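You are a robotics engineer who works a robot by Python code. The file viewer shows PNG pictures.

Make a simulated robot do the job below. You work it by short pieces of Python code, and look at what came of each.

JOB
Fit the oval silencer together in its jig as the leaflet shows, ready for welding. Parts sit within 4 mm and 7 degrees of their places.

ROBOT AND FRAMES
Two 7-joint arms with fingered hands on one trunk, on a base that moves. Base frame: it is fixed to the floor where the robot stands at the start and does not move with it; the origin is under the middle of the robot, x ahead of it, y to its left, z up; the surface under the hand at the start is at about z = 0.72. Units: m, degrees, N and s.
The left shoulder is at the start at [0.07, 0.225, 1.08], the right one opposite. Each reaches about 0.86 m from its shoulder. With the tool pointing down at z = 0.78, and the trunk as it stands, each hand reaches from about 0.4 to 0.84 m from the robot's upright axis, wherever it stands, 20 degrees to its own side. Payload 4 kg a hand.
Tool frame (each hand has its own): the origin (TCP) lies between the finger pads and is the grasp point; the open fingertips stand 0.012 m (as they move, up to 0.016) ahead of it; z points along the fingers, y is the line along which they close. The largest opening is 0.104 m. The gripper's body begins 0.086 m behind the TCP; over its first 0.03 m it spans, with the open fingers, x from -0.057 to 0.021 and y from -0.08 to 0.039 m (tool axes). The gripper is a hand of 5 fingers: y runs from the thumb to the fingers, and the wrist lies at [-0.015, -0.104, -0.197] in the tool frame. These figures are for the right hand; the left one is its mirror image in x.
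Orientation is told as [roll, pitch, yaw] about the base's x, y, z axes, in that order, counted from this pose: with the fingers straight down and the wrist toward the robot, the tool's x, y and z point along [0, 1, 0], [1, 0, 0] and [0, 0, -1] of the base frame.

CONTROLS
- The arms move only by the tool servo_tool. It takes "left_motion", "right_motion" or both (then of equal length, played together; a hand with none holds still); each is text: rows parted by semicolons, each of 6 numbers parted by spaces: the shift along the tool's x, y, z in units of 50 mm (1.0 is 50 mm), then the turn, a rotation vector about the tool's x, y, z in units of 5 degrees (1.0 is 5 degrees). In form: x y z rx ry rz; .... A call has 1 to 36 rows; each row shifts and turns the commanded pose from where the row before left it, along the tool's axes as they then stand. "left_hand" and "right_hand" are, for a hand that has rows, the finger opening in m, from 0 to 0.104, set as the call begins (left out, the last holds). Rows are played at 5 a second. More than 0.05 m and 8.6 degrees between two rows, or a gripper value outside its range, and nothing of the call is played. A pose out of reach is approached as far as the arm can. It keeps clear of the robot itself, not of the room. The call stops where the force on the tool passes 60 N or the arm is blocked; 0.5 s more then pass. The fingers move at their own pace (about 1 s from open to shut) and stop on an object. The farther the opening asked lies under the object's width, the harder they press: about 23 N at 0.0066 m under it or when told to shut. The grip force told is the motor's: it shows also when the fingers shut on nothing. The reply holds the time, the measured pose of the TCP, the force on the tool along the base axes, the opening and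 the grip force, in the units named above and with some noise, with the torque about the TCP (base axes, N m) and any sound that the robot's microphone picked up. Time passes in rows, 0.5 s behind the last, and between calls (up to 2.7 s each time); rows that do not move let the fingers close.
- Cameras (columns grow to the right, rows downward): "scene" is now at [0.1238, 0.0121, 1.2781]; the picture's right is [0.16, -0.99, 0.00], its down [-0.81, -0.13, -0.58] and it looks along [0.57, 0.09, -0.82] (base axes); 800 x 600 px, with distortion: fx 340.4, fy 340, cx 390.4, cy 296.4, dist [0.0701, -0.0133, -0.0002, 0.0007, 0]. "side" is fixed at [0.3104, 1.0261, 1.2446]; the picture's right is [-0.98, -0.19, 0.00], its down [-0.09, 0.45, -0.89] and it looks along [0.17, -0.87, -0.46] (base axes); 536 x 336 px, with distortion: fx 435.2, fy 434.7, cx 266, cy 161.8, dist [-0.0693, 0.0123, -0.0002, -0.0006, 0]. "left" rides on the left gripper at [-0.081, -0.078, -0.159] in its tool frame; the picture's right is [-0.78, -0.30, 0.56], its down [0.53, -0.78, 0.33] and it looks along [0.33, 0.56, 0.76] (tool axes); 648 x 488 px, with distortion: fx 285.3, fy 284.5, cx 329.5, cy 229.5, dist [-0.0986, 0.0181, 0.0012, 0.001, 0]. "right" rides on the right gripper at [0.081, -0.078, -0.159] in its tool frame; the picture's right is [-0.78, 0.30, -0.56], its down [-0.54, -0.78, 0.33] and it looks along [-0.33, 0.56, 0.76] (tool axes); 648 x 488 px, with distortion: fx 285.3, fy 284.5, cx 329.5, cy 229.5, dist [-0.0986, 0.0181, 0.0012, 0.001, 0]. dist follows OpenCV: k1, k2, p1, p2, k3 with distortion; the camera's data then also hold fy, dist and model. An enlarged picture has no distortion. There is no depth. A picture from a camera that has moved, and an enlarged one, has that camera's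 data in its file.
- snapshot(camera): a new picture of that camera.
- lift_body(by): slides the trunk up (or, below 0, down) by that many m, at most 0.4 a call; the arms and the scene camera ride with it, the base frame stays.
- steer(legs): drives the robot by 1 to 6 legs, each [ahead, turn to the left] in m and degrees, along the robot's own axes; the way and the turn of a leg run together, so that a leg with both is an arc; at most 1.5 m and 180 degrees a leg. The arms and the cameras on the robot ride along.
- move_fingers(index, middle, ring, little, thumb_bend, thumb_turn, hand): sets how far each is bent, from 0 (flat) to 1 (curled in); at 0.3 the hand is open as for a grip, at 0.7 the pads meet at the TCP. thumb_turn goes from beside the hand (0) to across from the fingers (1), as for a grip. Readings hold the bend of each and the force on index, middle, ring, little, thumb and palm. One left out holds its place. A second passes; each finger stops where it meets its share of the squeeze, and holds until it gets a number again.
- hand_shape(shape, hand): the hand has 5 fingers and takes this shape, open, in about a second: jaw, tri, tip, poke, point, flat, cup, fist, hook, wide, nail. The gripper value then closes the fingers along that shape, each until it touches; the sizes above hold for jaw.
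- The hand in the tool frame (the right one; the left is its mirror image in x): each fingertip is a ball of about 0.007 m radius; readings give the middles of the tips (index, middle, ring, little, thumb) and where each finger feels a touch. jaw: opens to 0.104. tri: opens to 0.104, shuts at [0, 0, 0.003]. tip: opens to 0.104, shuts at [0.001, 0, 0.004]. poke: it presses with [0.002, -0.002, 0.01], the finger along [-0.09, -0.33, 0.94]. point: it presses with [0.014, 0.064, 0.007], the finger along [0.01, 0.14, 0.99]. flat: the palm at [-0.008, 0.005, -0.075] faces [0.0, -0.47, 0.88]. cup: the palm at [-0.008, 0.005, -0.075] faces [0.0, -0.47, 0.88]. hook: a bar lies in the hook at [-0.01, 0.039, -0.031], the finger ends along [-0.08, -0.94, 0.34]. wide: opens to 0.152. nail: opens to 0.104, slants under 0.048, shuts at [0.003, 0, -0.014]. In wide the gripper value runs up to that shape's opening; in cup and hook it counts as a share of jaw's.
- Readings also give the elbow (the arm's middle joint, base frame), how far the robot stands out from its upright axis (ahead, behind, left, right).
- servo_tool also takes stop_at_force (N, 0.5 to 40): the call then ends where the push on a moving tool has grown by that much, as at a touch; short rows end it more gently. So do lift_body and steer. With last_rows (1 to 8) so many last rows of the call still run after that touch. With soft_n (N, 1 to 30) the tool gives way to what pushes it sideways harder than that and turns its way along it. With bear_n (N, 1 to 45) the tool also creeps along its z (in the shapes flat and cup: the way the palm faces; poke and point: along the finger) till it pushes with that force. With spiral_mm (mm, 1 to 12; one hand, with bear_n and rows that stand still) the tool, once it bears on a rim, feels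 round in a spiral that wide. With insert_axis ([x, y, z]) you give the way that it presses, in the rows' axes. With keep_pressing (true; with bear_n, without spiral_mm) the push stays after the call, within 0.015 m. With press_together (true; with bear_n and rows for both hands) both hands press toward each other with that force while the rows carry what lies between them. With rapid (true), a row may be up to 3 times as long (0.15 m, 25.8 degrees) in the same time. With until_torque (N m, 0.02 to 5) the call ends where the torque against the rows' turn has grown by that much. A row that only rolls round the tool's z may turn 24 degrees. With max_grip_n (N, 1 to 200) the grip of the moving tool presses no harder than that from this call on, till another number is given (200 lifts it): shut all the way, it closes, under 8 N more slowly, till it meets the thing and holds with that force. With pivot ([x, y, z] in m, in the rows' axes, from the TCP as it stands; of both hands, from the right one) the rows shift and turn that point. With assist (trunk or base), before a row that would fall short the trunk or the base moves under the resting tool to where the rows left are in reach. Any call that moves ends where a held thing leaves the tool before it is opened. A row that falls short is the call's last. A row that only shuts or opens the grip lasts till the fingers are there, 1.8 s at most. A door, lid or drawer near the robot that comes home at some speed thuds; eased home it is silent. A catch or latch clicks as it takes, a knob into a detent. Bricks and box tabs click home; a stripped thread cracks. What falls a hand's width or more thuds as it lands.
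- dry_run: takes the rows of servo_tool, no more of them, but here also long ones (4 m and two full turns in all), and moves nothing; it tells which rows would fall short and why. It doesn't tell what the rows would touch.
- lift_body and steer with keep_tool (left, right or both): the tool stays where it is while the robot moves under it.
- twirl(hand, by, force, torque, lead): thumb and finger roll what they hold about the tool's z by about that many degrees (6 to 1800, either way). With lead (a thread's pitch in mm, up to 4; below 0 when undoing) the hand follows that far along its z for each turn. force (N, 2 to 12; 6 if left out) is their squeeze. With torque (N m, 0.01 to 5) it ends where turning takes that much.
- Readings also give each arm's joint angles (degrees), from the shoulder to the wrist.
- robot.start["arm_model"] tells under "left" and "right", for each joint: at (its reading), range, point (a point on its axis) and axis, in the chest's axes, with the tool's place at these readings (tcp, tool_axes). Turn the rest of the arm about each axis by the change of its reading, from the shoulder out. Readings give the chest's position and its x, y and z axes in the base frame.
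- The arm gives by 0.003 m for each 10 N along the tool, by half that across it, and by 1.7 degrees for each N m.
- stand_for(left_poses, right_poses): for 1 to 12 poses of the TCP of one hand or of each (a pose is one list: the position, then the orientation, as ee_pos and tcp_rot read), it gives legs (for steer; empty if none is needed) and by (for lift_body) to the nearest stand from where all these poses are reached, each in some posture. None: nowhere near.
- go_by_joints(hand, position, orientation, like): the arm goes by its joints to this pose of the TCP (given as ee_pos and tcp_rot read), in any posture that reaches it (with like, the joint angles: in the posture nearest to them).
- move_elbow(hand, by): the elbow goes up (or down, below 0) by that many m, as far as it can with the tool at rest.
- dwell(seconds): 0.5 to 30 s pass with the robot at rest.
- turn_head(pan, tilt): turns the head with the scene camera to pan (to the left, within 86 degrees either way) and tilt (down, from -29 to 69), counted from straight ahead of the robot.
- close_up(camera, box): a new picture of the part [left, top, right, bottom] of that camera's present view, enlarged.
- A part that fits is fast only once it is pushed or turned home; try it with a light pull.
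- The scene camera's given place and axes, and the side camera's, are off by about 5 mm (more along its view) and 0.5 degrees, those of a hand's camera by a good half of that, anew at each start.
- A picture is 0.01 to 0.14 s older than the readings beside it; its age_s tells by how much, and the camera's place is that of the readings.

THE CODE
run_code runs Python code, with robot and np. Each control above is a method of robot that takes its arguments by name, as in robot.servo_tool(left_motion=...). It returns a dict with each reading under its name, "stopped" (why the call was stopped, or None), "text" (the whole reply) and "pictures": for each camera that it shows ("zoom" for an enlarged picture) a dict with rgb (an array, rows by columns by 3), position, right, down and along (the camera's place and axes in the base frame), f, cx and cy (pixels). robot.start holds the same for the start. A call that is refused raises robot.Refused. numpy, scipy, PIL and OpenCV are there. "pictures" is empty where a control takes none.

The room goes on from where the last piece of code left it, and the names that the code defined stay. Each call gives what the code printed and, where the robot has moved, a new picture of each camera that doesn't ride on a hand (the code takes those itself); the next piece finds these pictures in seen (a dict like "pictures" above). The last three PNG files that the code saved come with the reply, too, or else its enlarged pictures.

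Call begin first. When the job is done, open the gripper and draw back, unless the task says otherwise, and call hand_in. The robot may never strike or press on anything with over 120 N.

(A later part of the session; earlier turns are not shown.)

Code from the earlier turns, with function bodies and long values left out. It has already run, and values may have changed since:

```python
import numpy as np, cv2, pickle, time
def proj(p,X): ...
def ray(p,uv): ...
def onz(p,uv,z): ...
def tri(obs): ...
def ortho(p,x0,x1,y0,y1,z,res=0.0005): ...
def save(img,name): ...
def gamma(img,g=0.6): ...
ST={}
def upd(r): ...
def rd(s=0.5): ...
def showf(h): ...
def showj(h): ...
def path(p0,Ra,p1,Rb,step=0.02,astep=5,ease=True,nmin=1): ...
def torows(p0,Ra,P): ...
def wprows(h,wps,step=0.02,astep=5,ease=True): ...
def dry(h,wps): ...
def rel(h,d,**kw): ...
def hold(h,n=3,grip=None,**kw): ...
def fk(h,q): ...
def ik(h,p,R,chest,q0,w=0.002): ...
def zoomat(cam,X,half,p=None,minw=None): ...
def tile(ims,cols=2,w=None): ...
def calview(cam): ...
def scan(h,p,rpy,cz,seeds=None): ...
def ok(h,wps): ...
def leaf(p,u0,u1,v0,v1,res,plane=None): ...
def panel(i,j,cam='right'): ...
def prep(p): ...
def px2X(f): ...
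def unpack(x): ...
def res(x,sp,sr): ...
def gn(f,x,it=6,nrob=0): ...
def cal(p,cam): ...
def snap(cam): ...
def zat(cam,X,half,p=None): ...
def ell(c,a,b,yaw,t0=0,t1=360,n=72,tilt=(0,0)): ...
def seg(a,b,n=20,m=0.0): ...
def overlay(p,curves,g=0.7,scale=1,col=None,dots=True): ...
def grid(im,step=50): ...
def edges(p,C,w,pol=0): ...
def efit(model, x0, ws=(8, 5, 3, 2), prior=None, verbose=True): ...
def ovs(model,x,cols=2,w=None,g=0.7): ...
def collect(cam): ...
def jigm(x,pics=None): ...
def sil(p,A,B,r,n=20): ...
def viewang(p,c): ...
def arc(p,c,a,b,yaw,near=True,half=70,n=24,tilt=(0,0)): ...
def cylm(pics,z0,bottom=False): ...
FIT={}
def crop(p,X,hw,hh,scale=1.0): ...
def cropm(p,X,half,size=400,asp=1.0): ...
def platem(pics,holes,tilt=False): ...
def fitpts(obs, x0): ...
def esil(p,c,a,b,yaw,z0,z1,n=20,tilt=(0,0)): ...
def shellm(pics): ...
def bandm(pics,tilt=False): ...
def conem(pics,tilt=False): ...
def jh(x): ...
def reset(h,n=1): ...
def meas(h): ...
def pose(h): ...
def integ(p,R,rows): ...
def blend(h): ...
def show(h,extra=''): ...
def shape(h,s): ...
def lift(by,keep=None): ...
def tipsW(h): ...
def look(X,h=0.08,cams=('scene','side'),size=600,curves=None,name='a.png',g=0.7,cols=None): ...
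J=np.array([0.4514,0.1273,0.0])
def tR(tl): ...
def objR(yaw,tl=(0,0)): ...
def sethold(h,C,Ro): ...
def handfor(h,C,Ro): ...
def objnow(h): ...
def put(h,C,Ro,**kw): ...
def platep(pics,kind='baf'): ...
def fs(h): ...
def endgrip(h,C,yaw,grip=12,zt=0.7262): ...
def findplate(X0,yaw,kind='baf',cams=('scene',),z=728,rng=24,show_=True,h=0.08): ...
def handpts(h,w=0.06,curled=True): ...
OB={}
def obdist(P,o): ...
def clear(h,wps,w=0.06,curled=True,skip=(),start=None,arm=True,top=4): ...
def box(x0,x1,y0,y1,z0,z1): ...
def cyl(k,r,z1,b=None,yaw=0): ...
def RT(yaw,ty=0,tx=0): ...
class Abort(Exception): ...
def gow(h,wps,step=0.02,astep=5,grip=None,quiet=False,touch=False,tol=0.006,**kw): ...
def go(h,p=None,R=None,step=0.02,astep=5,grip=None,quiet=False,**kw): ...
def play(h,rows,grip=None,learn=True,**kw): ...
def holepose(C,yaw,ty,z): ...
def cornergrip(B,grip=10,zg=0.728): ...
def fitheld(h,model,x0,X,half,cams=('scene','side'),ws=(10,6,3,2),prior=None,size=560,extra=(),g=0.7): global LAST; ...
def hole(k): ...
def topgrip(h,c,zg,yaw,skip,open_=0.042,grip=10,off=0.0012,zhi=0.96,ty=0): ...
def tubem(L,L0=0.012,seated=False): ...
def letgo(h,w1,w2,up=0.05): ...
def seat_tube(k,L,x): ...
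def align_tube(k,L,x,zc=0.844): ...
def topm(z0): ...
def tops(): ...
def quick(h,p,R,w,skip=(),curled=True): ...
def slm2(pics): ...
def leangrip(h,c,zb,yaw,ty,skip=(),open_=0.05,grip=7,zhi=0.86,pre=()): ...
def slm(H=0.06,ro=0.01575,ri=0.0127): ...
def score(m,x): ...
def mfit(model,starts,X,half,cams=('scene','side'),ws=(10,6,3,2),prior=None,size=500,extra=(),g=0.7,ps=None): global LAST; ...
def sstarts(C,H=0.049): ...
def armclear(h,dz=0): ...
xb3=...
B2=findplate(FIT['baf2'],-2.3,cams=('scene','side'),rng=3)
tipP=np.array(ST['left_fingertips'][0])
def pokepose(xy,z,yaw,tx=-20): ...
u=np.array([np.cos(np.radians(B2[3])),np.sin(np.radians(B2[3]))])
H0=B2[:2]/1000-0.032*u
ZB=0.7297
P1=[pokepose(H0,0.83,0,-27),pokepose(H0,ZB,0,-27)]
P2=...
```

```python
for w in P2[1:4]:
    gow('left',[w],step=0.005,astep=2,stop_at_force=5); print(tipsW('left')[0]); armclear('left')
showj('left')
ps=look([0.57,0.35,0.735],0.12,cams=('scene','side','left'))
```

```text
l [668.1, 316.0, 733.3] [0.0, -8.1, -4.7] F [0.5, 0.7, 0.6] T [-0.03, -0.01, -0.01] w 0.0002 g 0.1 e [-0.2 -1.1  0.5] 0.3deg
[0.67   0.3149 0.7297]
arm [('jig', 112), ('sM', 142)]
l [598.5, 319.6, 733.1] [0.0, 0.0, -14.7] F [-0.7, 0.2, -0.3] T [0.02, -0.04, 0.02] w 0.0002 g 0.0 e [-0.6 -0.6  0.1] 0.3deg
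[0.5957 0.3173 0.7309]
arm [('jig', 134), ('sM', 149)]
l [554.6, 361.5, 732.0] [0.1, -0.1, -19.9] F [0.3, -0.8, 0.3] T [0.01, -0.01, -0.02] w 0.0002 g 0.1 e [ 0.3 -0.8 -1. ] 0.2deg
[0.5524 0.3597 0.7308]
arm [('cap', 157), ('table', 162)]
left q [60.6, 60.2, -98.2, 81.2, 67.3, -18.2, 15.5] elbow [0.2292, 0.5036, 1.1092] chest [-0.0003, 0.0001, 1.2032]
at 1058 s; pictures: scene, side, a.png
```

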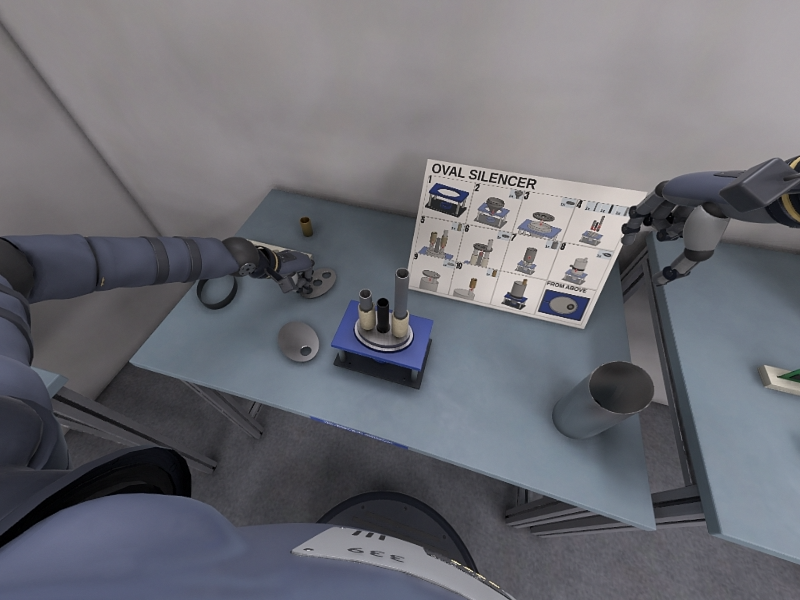

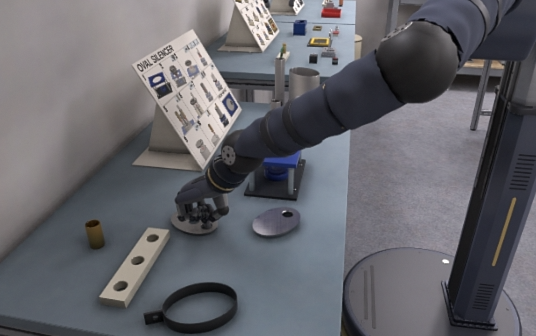

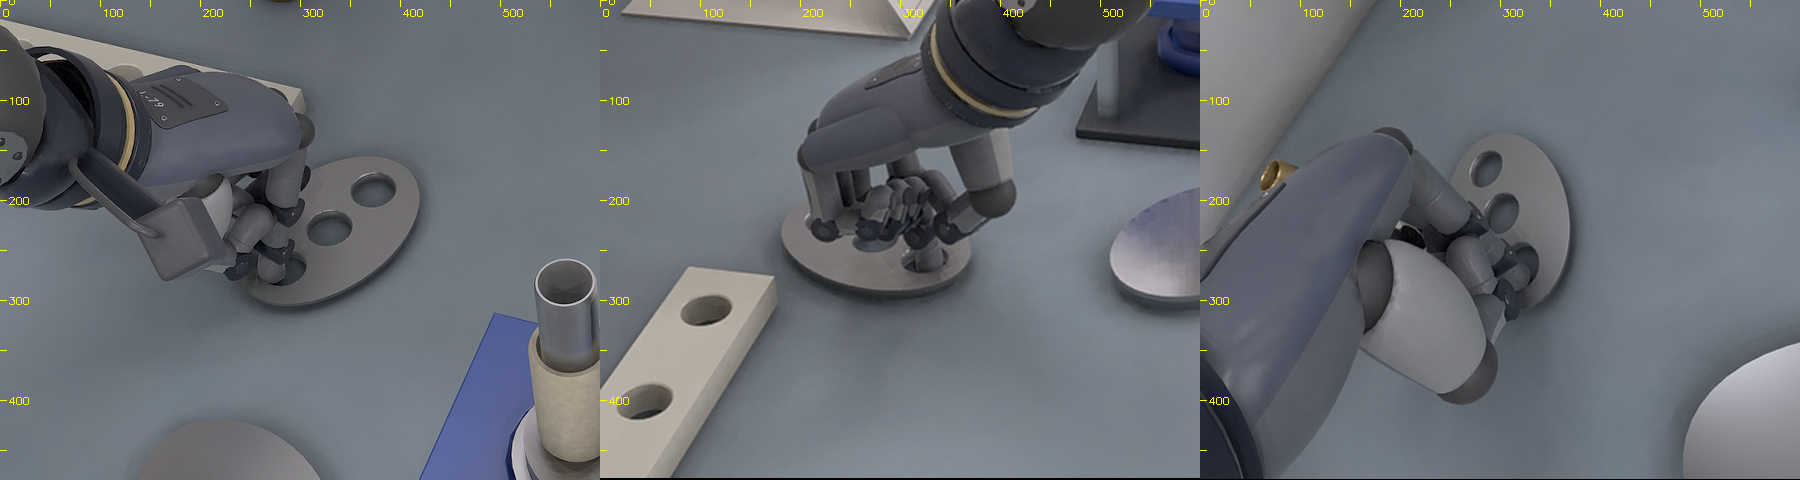

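```python
P3=[pokepose([0.495,0.437],ZB,-20,0),pokepose([0.42,0.478],ZB,-20,0),pokepose([0.37,0.545],ZB,-25,0),pokepose([0.325,0.592],ZB,-30,0)]
print(ok('left',P3),clear('left',P3,w=0.0,skip=('table','baf2')))
for w in P3:
    gow('left',[w],step=0.005,astep=2,stop_at_force=5); print(tipsW('left')[0])
rel('left',[0.003,-0.003,0],step=0.002,learn=False); rel('left',[0,0,0.03],step=0.005,stop_at_force=4); rel('left',[0.0,0.02,0.1],step=0.015)
showj('left')
B2=findplate(np.array([351,566.]),-46,cams=('scene',),rng=12); print(B2)
```

```text
clear: band 9mm(hand@15/25), rack 21mm(hand@0/25), tab 49mm(hand@13/25), cap 63mm(hand@3/25)
True 0.009091206357371175
l [494.4, 438.6, 734.3] [0.1, -0.2, -19.9] F [1.2, 0.4, 0.7] T [-0.03, 0.0, 0.02] w 0.0002 g 0.1 e [ 0.1 -0.7  1.3] 0.2deg
[0.4912 0.4371 0.7317]
l [419.3, 478.9, 733.1] [0.2, -0.2, -19.9] F [0.2, -0.4, 0.2] T [0.0, 0.0, 0.0] w 0.0002 g 0.0 e [-0.  -1.4  0.1] 0.3deg
[0.419  0.4785 0.7298]
l [369.0, 545.4, 733.3] [-0.2, 0.1, -25.1] F [1.1, -0.9, 0.1] T [0.03, 0.02, 0.02] w 0.0002 g 0.0 e [-0.5 -1.9  0.3] 0.2deg
[0.3673 0.5452 0.7308]
l [324.0, 593.2, 732.8] [-0.1, 0.0, -30.0] F [-0.5, 0.5, -0.5] T [-0.03, 0.0, -0.02] w 0.0002 g 0.0 e [-0.7 -1.1 -0.2] 0.1deg
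[0.3234 0.593  0.7299]
l [327.3, 589.5, 733.2] [-0.2, 0.0, -30.0] F [-0.2, -0.7, 0.1] T [0.0, 0.0, -0.03] w 0.0002 g 0.0 e [-0.4 -1.8  0.2] 0.2deg
l [327.9, 591.3, 763.9] [-0.1, 0.0, -29.9] F [0.2, 0.5, -0.8] T [-0.03, 0.04, -0.01] w 0.0002 g 0.1 e [0.2 0.  0.9] 0.1deg
l [327.1, 609.9, 862.6] [0.0, 0.1, -29.9] F [-0.4, -0.6, 0.2] T [0.0, 0.01, 0.01] w 0.0002 g 0.2 e [-0.6 -1.4 -0.5] 0.1deg
left q [-47.4, 62.3, 47.1, 83.9, 105.2, -65.6, -64.6] elbow [-0.0234, 0.5241, 1.0961] chest [-0.0011, 0.0004, 1.2015]
fit [349.01 564.93 728.   -44.61   0.    -0.  ] | sc 45/72 0.10, sc 16/28 0.20, sc 13/28 0.25, sc 13/28 0.19
[349.0086 564.9301 728.0005 -44.6058   0.      -0.    ]
at 1080 s; pictures: scene, side, a.png
```

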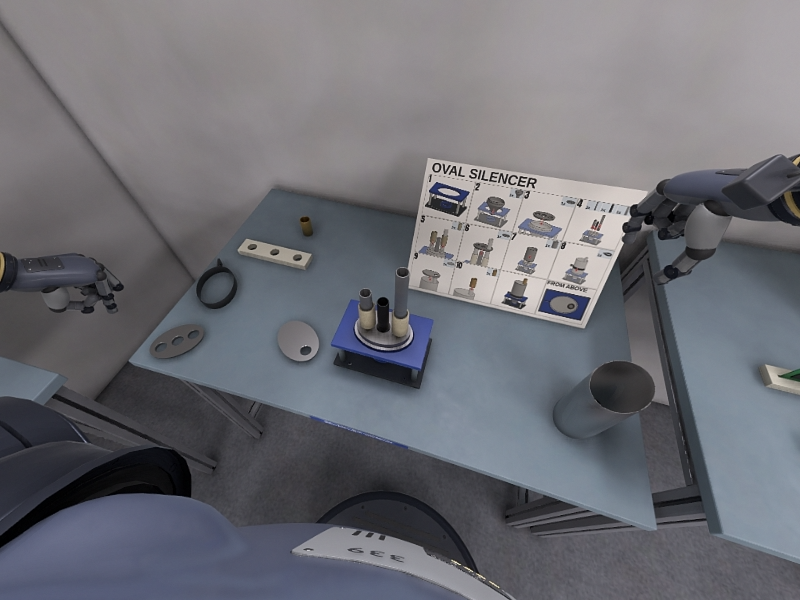

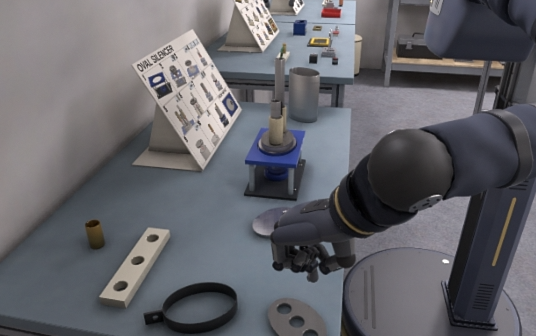

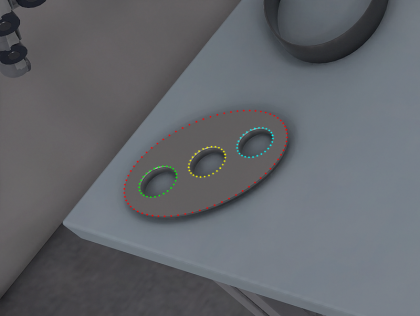

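```python
OB.pop('baf2',None)
C0=B2[:2]/1000; C1=np.array([0.297,0.620])
W=[holepose(C0,B2[3],0,0.80),holepose(C0,B2[3],0,0.7337),holepose(C1,-45,0,0.7337),holepose(C1,-45,0,0.80)]
print(ok('left',W),clear('left',W,w=0.046,skip=('table',)))
shape('left','tip'); hold('left',4,grip=0.046,max_grip_n=3)
go('left',*W[0],step=0.012); showj('left'); go('left',*holepose(C0,B2[3],0,0.75),step=0.008,stop_at_force=4); showj('left'); armclear('left')
print(tipsW('left')[[0,4]]*1000, B2[:2]+32*np.array([np.cos(np.radians(B2[3])),np.sin(np.radians(B2[3]))]),B2[:2]-32*np.array([np.cos(np.radians(B2[3])),np.sin(np.radians(B2[3]))]))
ps=look(np.r_[C0,0.735],0.08,cams=('scene','side','left'))
```

```text
clear: band 37mm(hand@11/23), benchL 65mm(hand@17/23), tab 68mm(hand@11/23), cap 151mm(hand@11/23)
True 0.03725675277358559
l [349.9, 565.1, 801.4] [0.2, 0.0, -44.3] F [0.4, 0.3, -1.2] T [-0.01, 0.02, -0.04] w 0.0456 g 0.1 e [0.9 0.2 1.4] 0.4deg
left q [-35.3, 65.5, 25.3, 80.5, 109.3, -62.3, -78.2] elbow [0.0102, 0.5312, 1.0857] chest [0.0008, -0.0009, 1.2004]
l [348.5, 565.5, 749.3] [0.1, 0.0, -44.2] F [-0.2, 0.3, 0.0] T [0.03, -0.01, 0.02] w 0.0456 g 0.0 e [-0.5  0.6 -0.7] 0.4deg
left q [-25.5, 62.7, 13.5, 73.3, 108.8, -60.1, -83.8] elbow [0.0235, 0.5213, 1.0613] chest [0.0008, -0.0009, 1.2005]
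arm [('benchL', 174), ('table', 179)]
[[370.1238 544.1341 746.243 ]
 [327.0202 587.3004 746.9433]] [371.7911 542.4589] [326.2261 587.4013]
at 1088 s; pictures: scene, side, a.png
```

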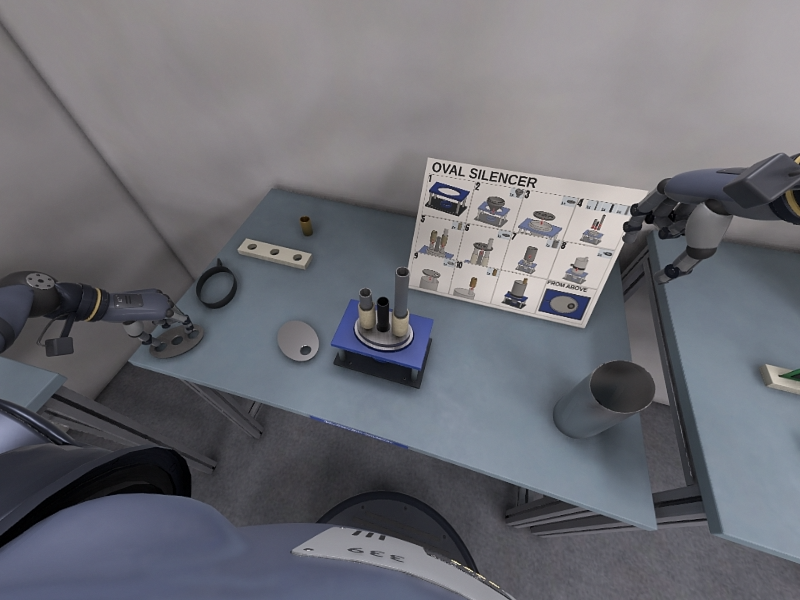

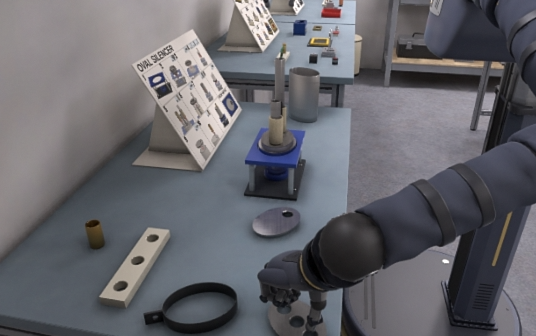

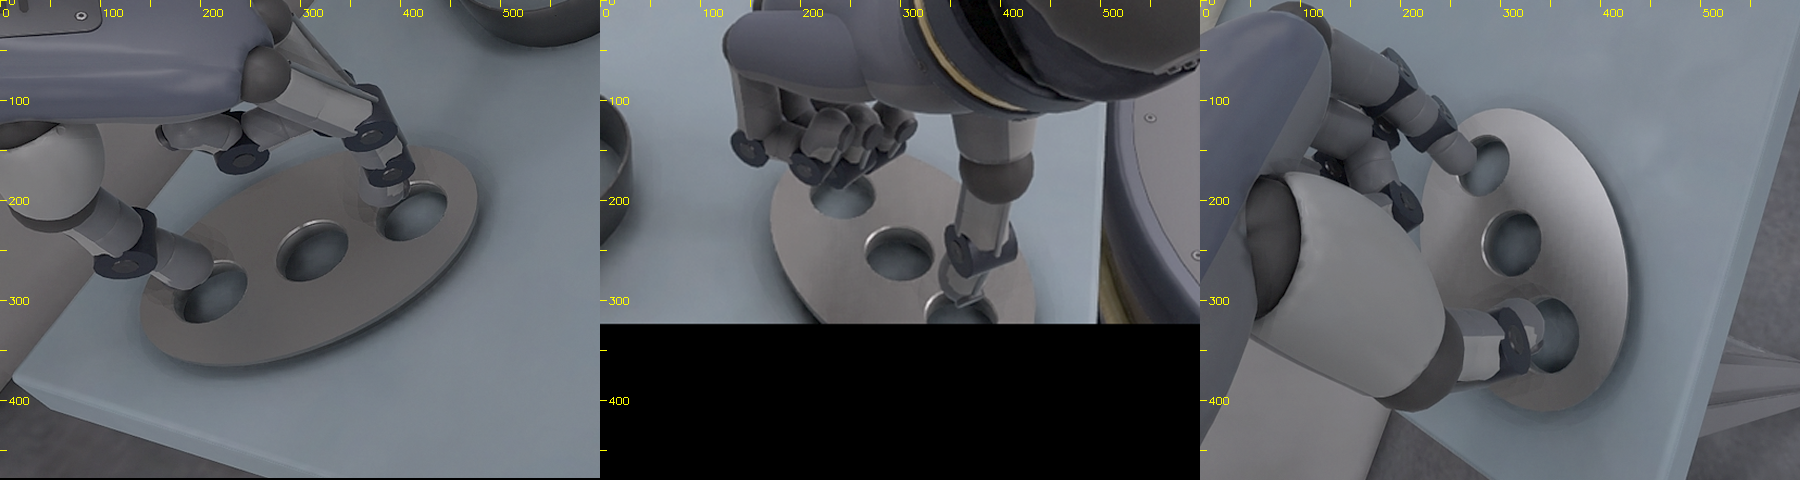

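```python
go('left',*holepose(C0,B2[3],0,0.7337),step=0.002,stop_at_force=2.5,touch=True); rd(); fs('left')
hold('left',4,grip=0.042,max_grip_n=2); fs('left')
go('left',*holepose(C1,-45,0,0.7337),step=0.004,stop_at_force=4); rd(); fs('left')
B2n=findplate(C1*1000,-45,cams=('scene',),rng=8); print(B2n)
ps=look(np.r_[C1,0.728],0.08,cams=('scene','left'),name='b.png')
```

```text
l [349.2, 564.3, 732.8] [0.2, 0.0, -44.2] F [0.0, 0.3, 0.5] T [0.02, 0.02, 0.03] w 0.0456 g 0.1 e [ 0.2 -0.6 -0.9] 0.5deg
   z732.8 F [-0.35, 0.11, 0.04] w 0.0456 ff [0.0, 0.0, 0.1] tips [[0.0, 29.7, 3.7], [8.8, -3.8, -47.1], [0.5, -31.3, 3.0]] touch [[-0.6, -5.2, 5.8], None, None]
   z732.8 F [-0.06, 0.01, -0.02] w 0.0415 ff [0.0, 0.0, 0.1] tips [[0.2, 27.2, 3.8], [8.8, -3.8, -47.1], [-0.1, -29.2, 2.8]] touch [[-0.6, -5.2, 5.8], None, None]
l [296.4, 619.0, 734.2] [0.2, 0.0, -44.7] F [-0.3, -0.1, 0.6] T [-0.01, 0.0, -0.01] w 0.041 g 0.1 e [-0.6 -1.   0.5] 0.4deg
   z734.1 F [0.38, -0.31, 0.34] w 0.041 ff [0.5, 0.0, 0.0] tips [[0.2, 27.2, 3.8], [8.8, -3.8, -47.1], [-0.1, -29.2, 2.8]] touch [[-0.1, 21.9, 5.6], None, None]
fit [296.6  617.91 728.   -44.28  -0.     0.  ] | sc 45/72 0.12, sc 16/28 0.20, sc 18/28 0.12, sc 13/28 0.10
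[296.6036 617.9085 727.9997 -44.2796  -0.0001   0.    ]
at 1097 s; pictures: scene, side, a.png, b.png
```

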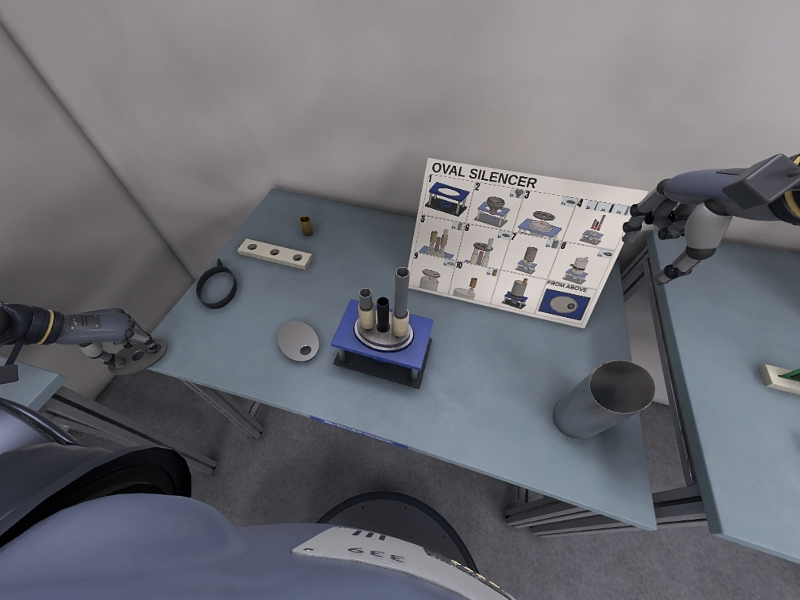

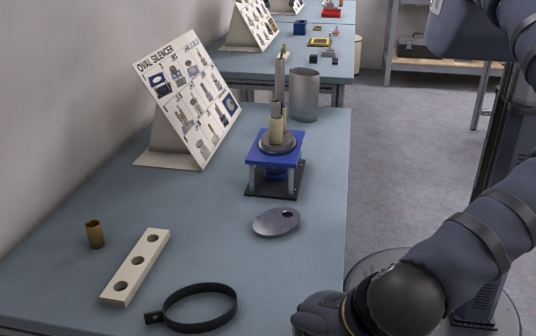

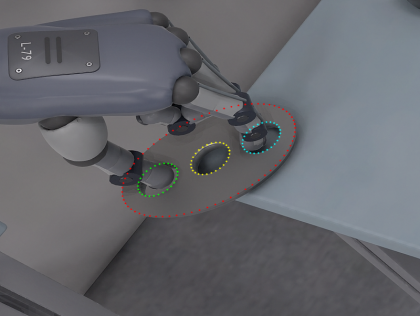

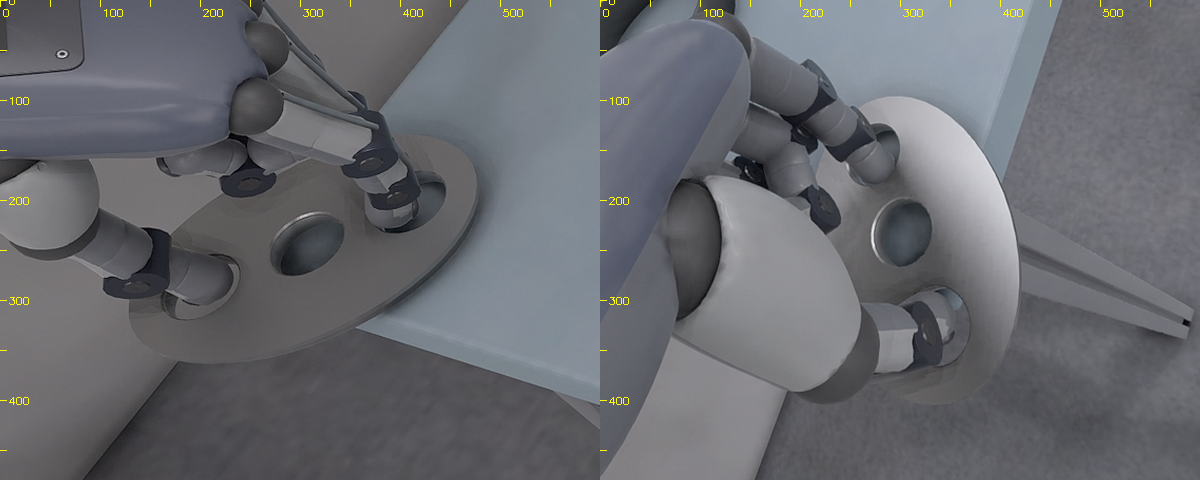

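```python
rel('left',[0.0005,0.0025,0],step=0.001,learn=False,stop_at_force=4)
hold('left',4,grip=0.048,max_grip_n=2); fs('left')
rel('left',[0,0,0.012],step=0.002,learn=False,stop_at_force=3); rel('left',[0,0,0.07],step=0.01)
B2=findplate(C1*1000,-45,cams=('scene',),rng=6); print(B2)
print(tops())
Rg=RT(B2[3]+90,-4,-0.5); cg=np.r_[B2[:2]/1000,0]+RT(B2[3]+90)[:,0]*0.003
W=[(cg+[0,0,0.82],Rg),(cg+[0,0,0.7278],None),(cg+[0,0,0.85],None),(np.array([0.42,0.40,1.05]),RT(10,-4)),(J+[0,0.003,1.05],RT(0,-4)),(J+[0,0.003,0.9],None)]
print(ok('left',W)); showj('left')
```

```text
l [297.0, 621.4, 732.2] [0.2, 0.0, -44.7] F [0.0, -0.2, 0.7] T [0.01, -0.03, 0.01] w 0.0427 g 0.0 e [-0.4 -1.  -1.5] 0.3deg
   z732.2 F [0.07, -0.14, 0.13] w 0.0462 ff [0.1, 0.1, 0.1] tips [[-0.2, 31.4, 4.0], [8.8, -3.8, -47.1], [0.1, -32.5, 2.6]] touch [[-0.1, 21.9, 5.6], None, None]
l [296.3, 621.3, 745.2] [0.2, 0.0, -44.7] F [-0.1, 0.2, 0.0] T [-0.02, 0.01, 0.0] w 0.0465 g 0.0 e [-1.1 -1.1 -0.5] 0.3deg
l [297.0, 621.8, 815.8] [0.2, 0.0, -44.7] F [0.2, 0.8, 0.5] T [0.03, 0.02, 0.01] w 0.0465 g 0.0 e [-0.4 -0.6  0.1] 0.3deg
fit [295.6  620.09 728.   -42.16  -0.    -0.  ] | sc 51/72 0.06, sc 20/28 0.31, sc 17/28 0.26, sc 13/28 0.19
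[295.5954 620.0929 727.9997 -42.1622  -0.      -0.0001]
fit [450.43 158.91 928.24   0.03  -0.02] | sc 22/30 0.21, sc 26/30 0.07, sc 11/24 0.52, si 25/30 0.29, si 29/30 0.29, si 15/24 0.31
fit [451.84 127.69 912.71  -0.21   0.72] | sc 17/30 0.36, sc 25/30 0.23, sc 11/24 0.20, si 26/30 0.06, si 0/30 -1.00, si 5/24 0.36
fit [ 451.97   95.35 1003.24    0.05   -0.07] | sc 23/30 0.20, sc 26/30 0.07, sc 10/24 0.34, si 20/30 0.50, si 27/30 0.17, si 17/24 0.13
{'M': array([450.4255, 158.9148, 928.2366,   0.0279,  -0.0223]), 'B': array([451.8414, 127.6882, 912.7101,  -0.2115,   0.7196]), 'L': array([ 451.9664,   95.3481, 1003.2385,    0.0515,   -0.071 ])}
True
left q [-43.6, 64.6, 36.6, 72.1, 113.7, -70.6, -89.0] elbow [-0.0089, 0.5277, 1.0951] chest [-0.0003, -0.0008, 1.2019]
at 1103 s; pictures: scene, side, a.png
```

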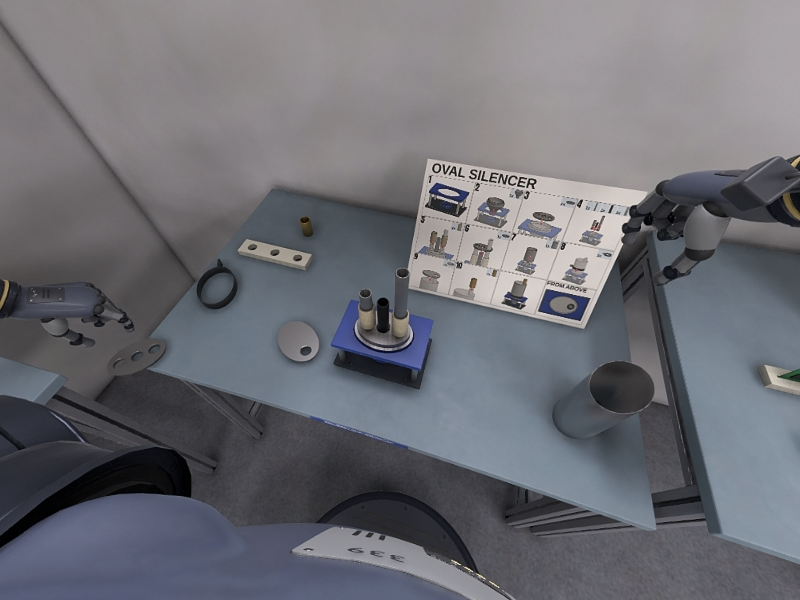

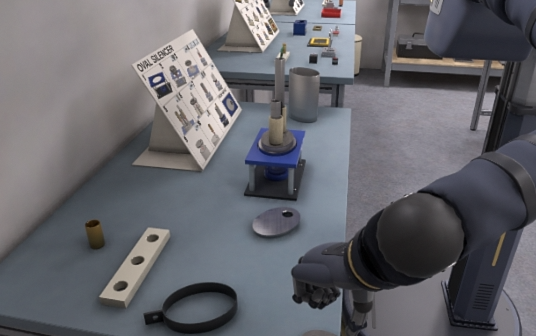

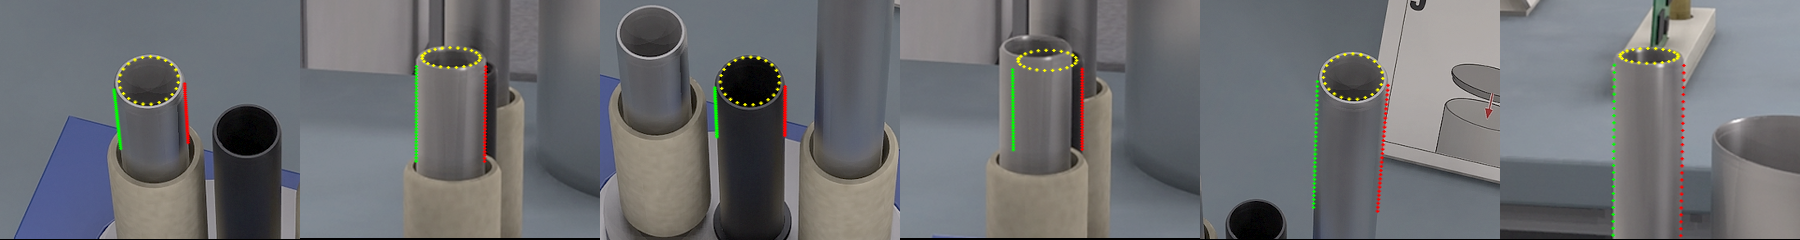

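```python
zg=0.7277
W=[(cg+[0,0,0.82],Rg),(cg+[0,0,zg],None)]
assert ok('left',W); print(clear('left',W,w=0.095,skip=('table',)))
shape('left','tri'); hold('left',3,grip=0.095)
go('left',cg+[0,0,0.82],Rg,step=0.012); showj('left'); go('left',cg+[0,0,0.78],Rg,step=0.01,stop_at_force=4); go('left',cg+[0,0,0.748],Rg,step=0.008,stop_at_force=4)
go('left',cg+[0,0,zg],Rg,step=0.002,stop_at_force=2.5); showj('left'); armclear('left')
print(np.round(tipsW('left')*1000,1))
ps=look(np.r_[C1,0.728],0.08,cams=('scene','left'),name='b.png')
```

```text
clear: benchL 50mm(hand@26/27), band 119mm(hand@2/27), tab 131mm(hand@0/27), cap 229mm(cam@26/27)
0.050451371868952766
l [291.9, 622.6, 819.6] [-4.0, -0.6, 48.1] F [-1.2, 0.5, -0.9] T [0.05, 0.0, -0.02] w 0.0931 g 0.1 e [-1.5  0.5 -0.4] 0.2deg
left q [-38.8, 36.1, 47.4, 108.8, 36.7, -61.8, 30.1] elbow [-0.0819, 0.43, 0.9883] chest [0.0003, 0.0006, 1.199]
l [293.1, 620.5, 779.8] [-4.0, -0.6, 48.0] F [0.1, -0.1, 0.0] T [-0.02, -0.01, 0.01] w 0.0931 g 0.0 e [-0.3 -1.6 -0.2] 0.2deg
l [291.4, 621.8, 747.8] [-4.0, -0.6, 48.0] F [0.3, -0.1, 0.9] T [-0.05, 0.02, -0.01] w 0.0931 g 0.1 e [-2.  -0.3 -0.2] 0.2deg
l [292.3, 621.8, 728.2] [-4.0, -0.6, 48.0] F [-0.7, 0.3, 0.3] T [-0.01, 0.0, -0.03] w 0.0931 g 0.1 e [-1.1 -0.3  0.5] 0.2deg
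left q [-33.3, 31.7, 37.9, 96.8, 30.8, -49.5, 27.0] elbow [-0.068, 0.4114, 0.9623] chest [0.0003, 0.0007, 1.199]
arm [('table', 170), ('benchL', 178)]
[[337.1 656.2 725.3]
 [324.4 669.1 724.4]
 [267.1 636.7 781.8]
 [257.7 643.4 787.2]
 [255.5 580.5 725.4]]
at 1116 s; pictures: scene, side, b.png
```

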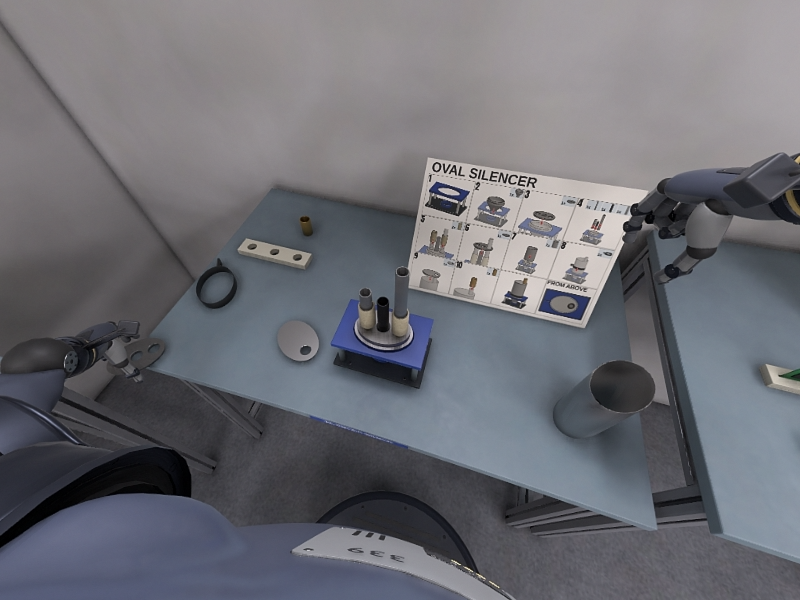

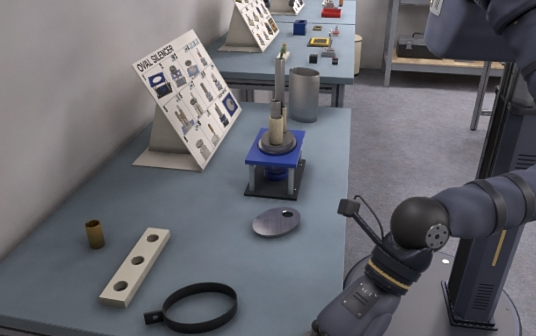

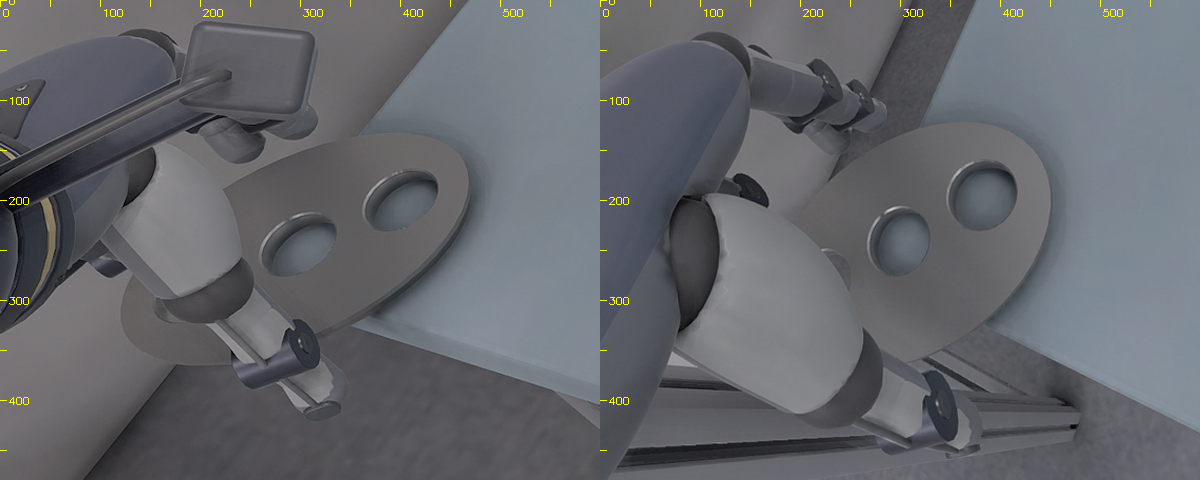

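```python
rel('left',[0,0,-0.0006],step=0.001,learn=False)
hold('left',4,grip=0.082); hold('left',8,grip=0.06,max_grip_n=10); rd(); fs('left')
rel('left',[0,0,0.004],step=0.001,learn=False); rd(1.0); fs('left')
ps=look(np.r_[C1,0.728],0.08,cams=('scene','left'),name='b.png')
```

```text
l [291.9, 621.7, 726.8] [-4.0, -0.6, 48.0] F [-0.8, 0.0, -0.6] T [-0.02, 0.0, 0.01] w 0.0931 g 0.2 e [-1.4 -0.4 -0.3] 0.1deg
   z726.4 F [0.03, -0.23, 0.02] w 0.0666 ff [5.3, 3.7, 8.7] tips [[-8.6, 40.9, 4.3], [9.1, 38.6, 3.9], [1.2, -42.1, 3.1]] touch [[-8.7, 36.7, 0.2], [8.8, 35.3, 1.9], [-0.4, -36.8, -0.4]]
l [293.1, 622.2, 732.0] [-4.0, -0.6, 48.0] F [0.1, -0.4, -0.9] T [0.02, 0.01, 0.05] w 0.0668 g 10.1 e [-0.2  0.1  0.9] 0.1deg
   z732.1 F [-0.2, -0.13, -1.09] w 0.0673 ff [5.3, 3.8, 8.7] tips [[-8.6, 40.9, 4.3], [9.1, 38.6, 3.9], [-0.2, -41.6, 3.2]] touch [[-8.6, 36.9, -0.5], [7.0, 34.8, 1.9], [-0.2, -36.7, 0.4]]
at 1124 s; pictures: scene, side, b.png
```

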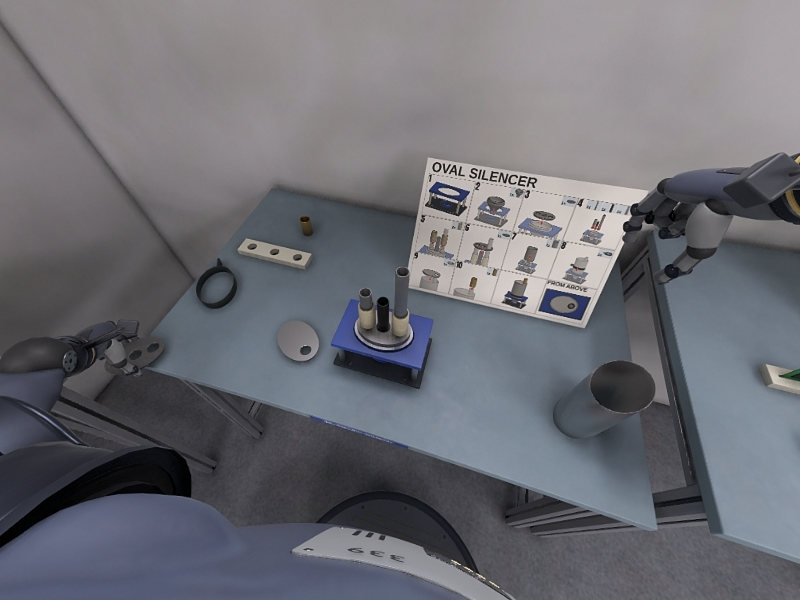

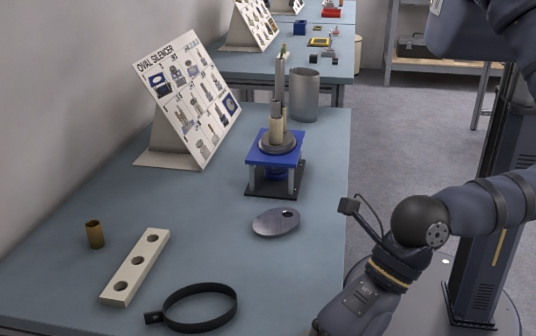

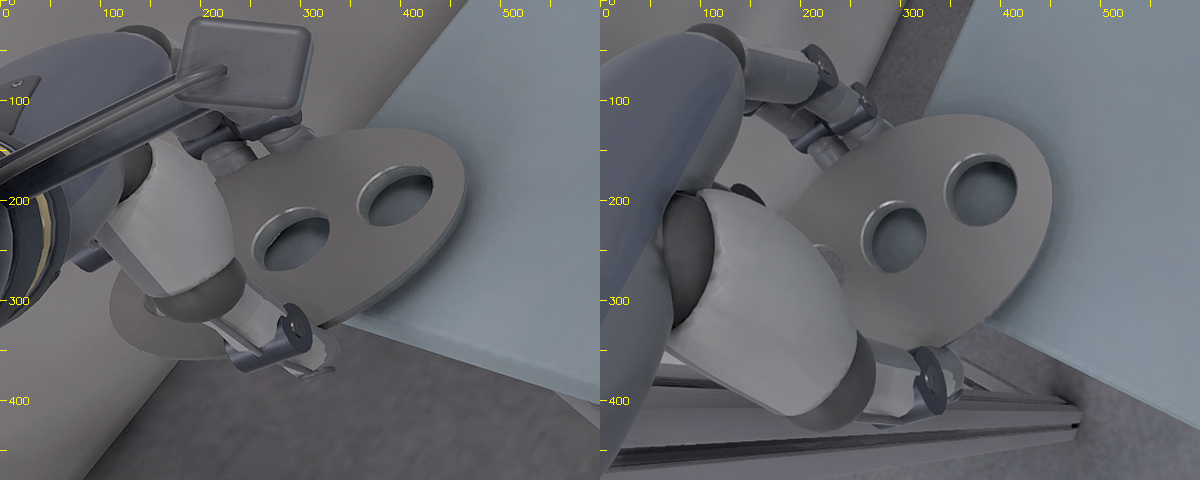

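```python
p,R=pose('left')
W=[(p+[0,0,0.02],R),(np.array([0.37,0.50,0.78]),RT(35,-4,-0.5)),(np.array([0.45,0.38,0.90]),RT(10,-4,-0.5)),(np.array([0.452,0.27,1.03]),RT(0,-4,-0.5))]
print(ok('left',W),clear('left',W,w=0.07,skip=('table',)))
gow('left',W[:2],step=0.008,astep=3); fs('left'); showj('left')
gow('left',W[2:3],step=0.012,astep=3); fs('left'); showj('left'); armclear('left')
gow('left',W[3:],step=0.012,astep=3); rd(); fs('left'); showj('left'); armclear('left')
p,R=pose('left'); C=p+[0,-0.003,0.002]
xp=mfit(lambda ps:platep(ps),[np.r_[C*1000+[a,b,0],90,0,0] for a in (-2,2) for b in (-2,2)],C,0.075,extra=('left',)); print(xp)
```

```text
clear: benchL 51mm(hand@0/38), band 54mm(hand@11/38), tab 81mm(hand@10/38), cap 133mm(hand@16/38)
True 0.05130010817519326
l [370.4, 500.5, 779.2] [-4.1, -0.2, 35.2] F [0.1, -0.3, -2.0] T [-0.01, 0.01, 0.01] w 0.0673 g 10.2 e [ 0.4  0.5 -0.8] 0.4deg
   z779.2 F [-0.2, -0.13, -1.09] w 0.0673 ff [5.3, 3.8, 8.8] tips [[-8.6, 40.9, 4.3], [9.1, 38.6, 3.9], [-0.2, -41.6, 3.2]] touch [[-9.3, 37.2, 0.5], [8.1, 35.5, 1.9], [-0.9, -37.3, 0.0]]
left q [-27.5, 33.4, 26.6, 114.1, 24.9, -63.0, 32.7] elbow [-0.0412, 0.418, 0.9497] chest [0.0004, 0.0008, 1.1994]
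l [451.2, 379.6, 900.3] [-3.8, -0.2, 10.5] F [0.7, -0.4, -1.7] T [0.03, 0.02, 0.01] w 0.0673 g 10.1 e [ 1.2 -0.4  0.3] 0.6deg
   z900.3 F [-0.2, -0.13, -1.09] w 0.0673 ff [5.2, 3.6, 8.7] tips [[-8.6, 40.9, 4.3], [9.1, 38.6, 3.9], [-0.2, -41.6, 3.2]] touch [[-9.0, 36.8, 0.0], [8.3, 35.4, 1.9], [-0.6, -37.5, -1.4]]
left q [-6.1, 47.2, 11.4, 124.4, 39.0, -80.1, 29.3] elbow [0.0666, 0.4701, 0.9765] chest [0.0006, 0.0007, 1.1994]
arm [('tM', 247), ('table', 261)]
l [452.8, 272.0, 1031.6] [-4.1, -0.5, 0.5] F [0.0, 0.2, -1.1] T [-0.01, -0.02, 0.02] w 0.0652 g 10.0 e [0.8 2.  1.6] 0.5deg
   z1032.1 F [-0.1, 0.04, -1.55] w 0.0652 ff [5.7, 3.4, 8.8] tips [[-8.6, 40.9, 4.3], [9.1, 38.6, 3.9], [0.5, -41.4, 1.9]] touch [[-8.4, 37.2, -0.2], [7.2, 35.0, 2.3], [-0.7, -36.6, -2.4]]
left q [29.6, 52.3, -10.2, 134.0, 52.3, -100.8, 43.4] elbow [0.1874, 0.4874, 1.0345] chest [0.0005, 0.0007, 1.1994]
arm [('tL', 261), ('table', 263)]
fit [ 453.59  266.85 1034.17   90.6    -1.33    0.12] | sc 39/72 0.12, sc 21/28 0.15, sc 19/28 0.21, sc 9/28 0.27, si 40/72 0.37, si 11/28 0.64, si 12/28 0.38, si 16/28 0.25
[ 453.5857  266.8547 1034.1723   90.598    -1.3264    0.1195]
at 1138 s; pictures: scene, side, a.png
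```

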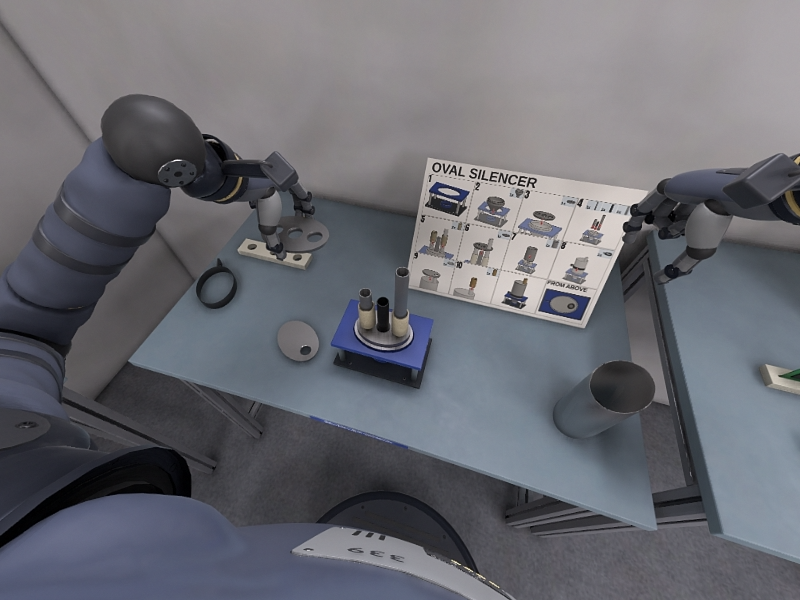

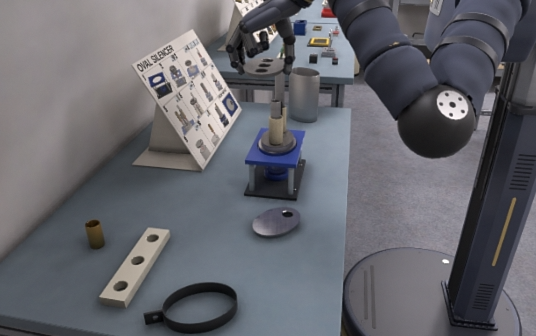

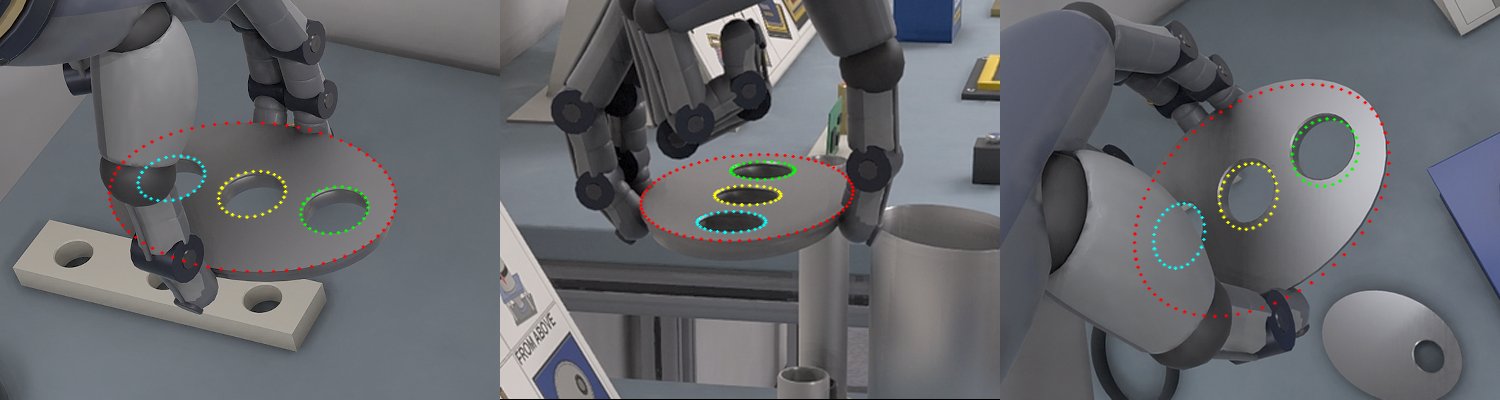

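```python
sethold('left',xp[:3]/1000,objR(xp[3],xp[4:6]))
T=tops(); 
tM_,tB_,tL_=[T[k][:3] for k in 'MBL']
ctr=(tM_+tL_)[:2]/2; yw=np.degrees(np.arctan2(*(tM_-tL_)[1::-1])); print(ctr,yw,np.linalg.norm((tM_-tL_)[:2]))
W=[handfor('left',np.r_[ctr/1000,1.035],objR(yw)),handfor('left',np.r_[ctr/1000,1.0185],objR(yw)),handfor('left',np.r_[ctr/1000,0.8985],objR(yw))]
print(ok('left',W),clear('left',W,w=0.068,top=5))
gow('left',W[:1],step=0.01,astep=2); showj('left'); gow('left',W[1:2],step=0.004,stop_at_force=3); rd(); fs('left')
C,Ro=objnow('left')
xp=mfit(lambda ps:platep(ps),[np.r_[C*1000+[a,b,0],yw,0,0] for a in (-1,1) for b in (-1,1)],C,0.075,extra=('left',),size=640); print(xp, C*1000)
```

```text
in hand [-3.6  1.6 -3.8]
fit [450.41 158.94 928.26   0.07  -0.13] | sc 25/30 0.16, sc 26/30 0.07, sc 11/24 0.59, si 24/30 0.48, si 28/30 0.26, si 15/24 0.30
fit [451.82 127.68 912.75  -0.1    0.67] | sc 28/30 0.09, sc 27/30 0.18, sc 9/24 0.27, si 26/30 0.07, si 0/30 -1.00, si 5/24 0.34
fit [ 451.65   95.3  1003.45    0.11   -0.38] | sc 22/30 0.23, sc 25/30 0.05, sc 10/24 0.49, si 11/30 0.40, si 12/30 0.19, si 14/24 0.30
[451.0298 127.1173] 91.11365121922557 63.649206801779634
clear: tM -14mm(hand@20/21), tL 5mm(hand@19/21), tB 14mm(hand@20/21), sM 21mm(hand@20/21), sL 34mm(hand@20/21)
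True -0.013810845415125329
l [450.0, 132.1, 1031.8] [-2.9, -0.6, 0.6] F [0.1, 0.8, -0.6] T [-0.01, -0.02, -0.01] w 0.0662 g 10.0 e [0.5 1.6 0.8] 0.2deg
left q [63.4, 41.9, -54.9, 134.7, 47.8, -105.5, 73.4] elbow [0.3054, 0.4347, 1.0971] chest [0.0005, 0.0006, 1.1994]
l [451.8, 130.2, 1014.8] [-2.9, -0.6, 0.6] F [0.0, -0.6, -0.9] T [-0.01, -0.03, 0.01] w 0.0662 g 10.4 e [ 2.3 -0.3  0.3] 0.2deg
   z1015.2 F [-0.11, 0.33, -1.13] w 0.0666 ff [5.4, 3.5, 8.8] tips [[-8.6, 40.9, 4.3], [9.1, 38.6, 3.9], [0.8, -40.8, 2.7]] touch [[-8.7, 36.9, -0.9], [7.9, 34.4, 2.5], [-0.4, -37.1, -0.7]]
fit [ 450.44  126.1  1018.43   90.69    0.66   -0.56] | sc 45/72 0.13, sc 21/28 0.13, sc 17/28 0.16, sc 8/28 0.18, si 46/72 0.32, si 10/28 0.37, si 12/28 0.38, si 17/28 0.28
[ 450.437   126.1044 1018.4276   90.6883    0.6572   -0.5632] [ 451.223   127.0932 1018.5231]
at 1144 s; pictures: scene, side, a.png
```

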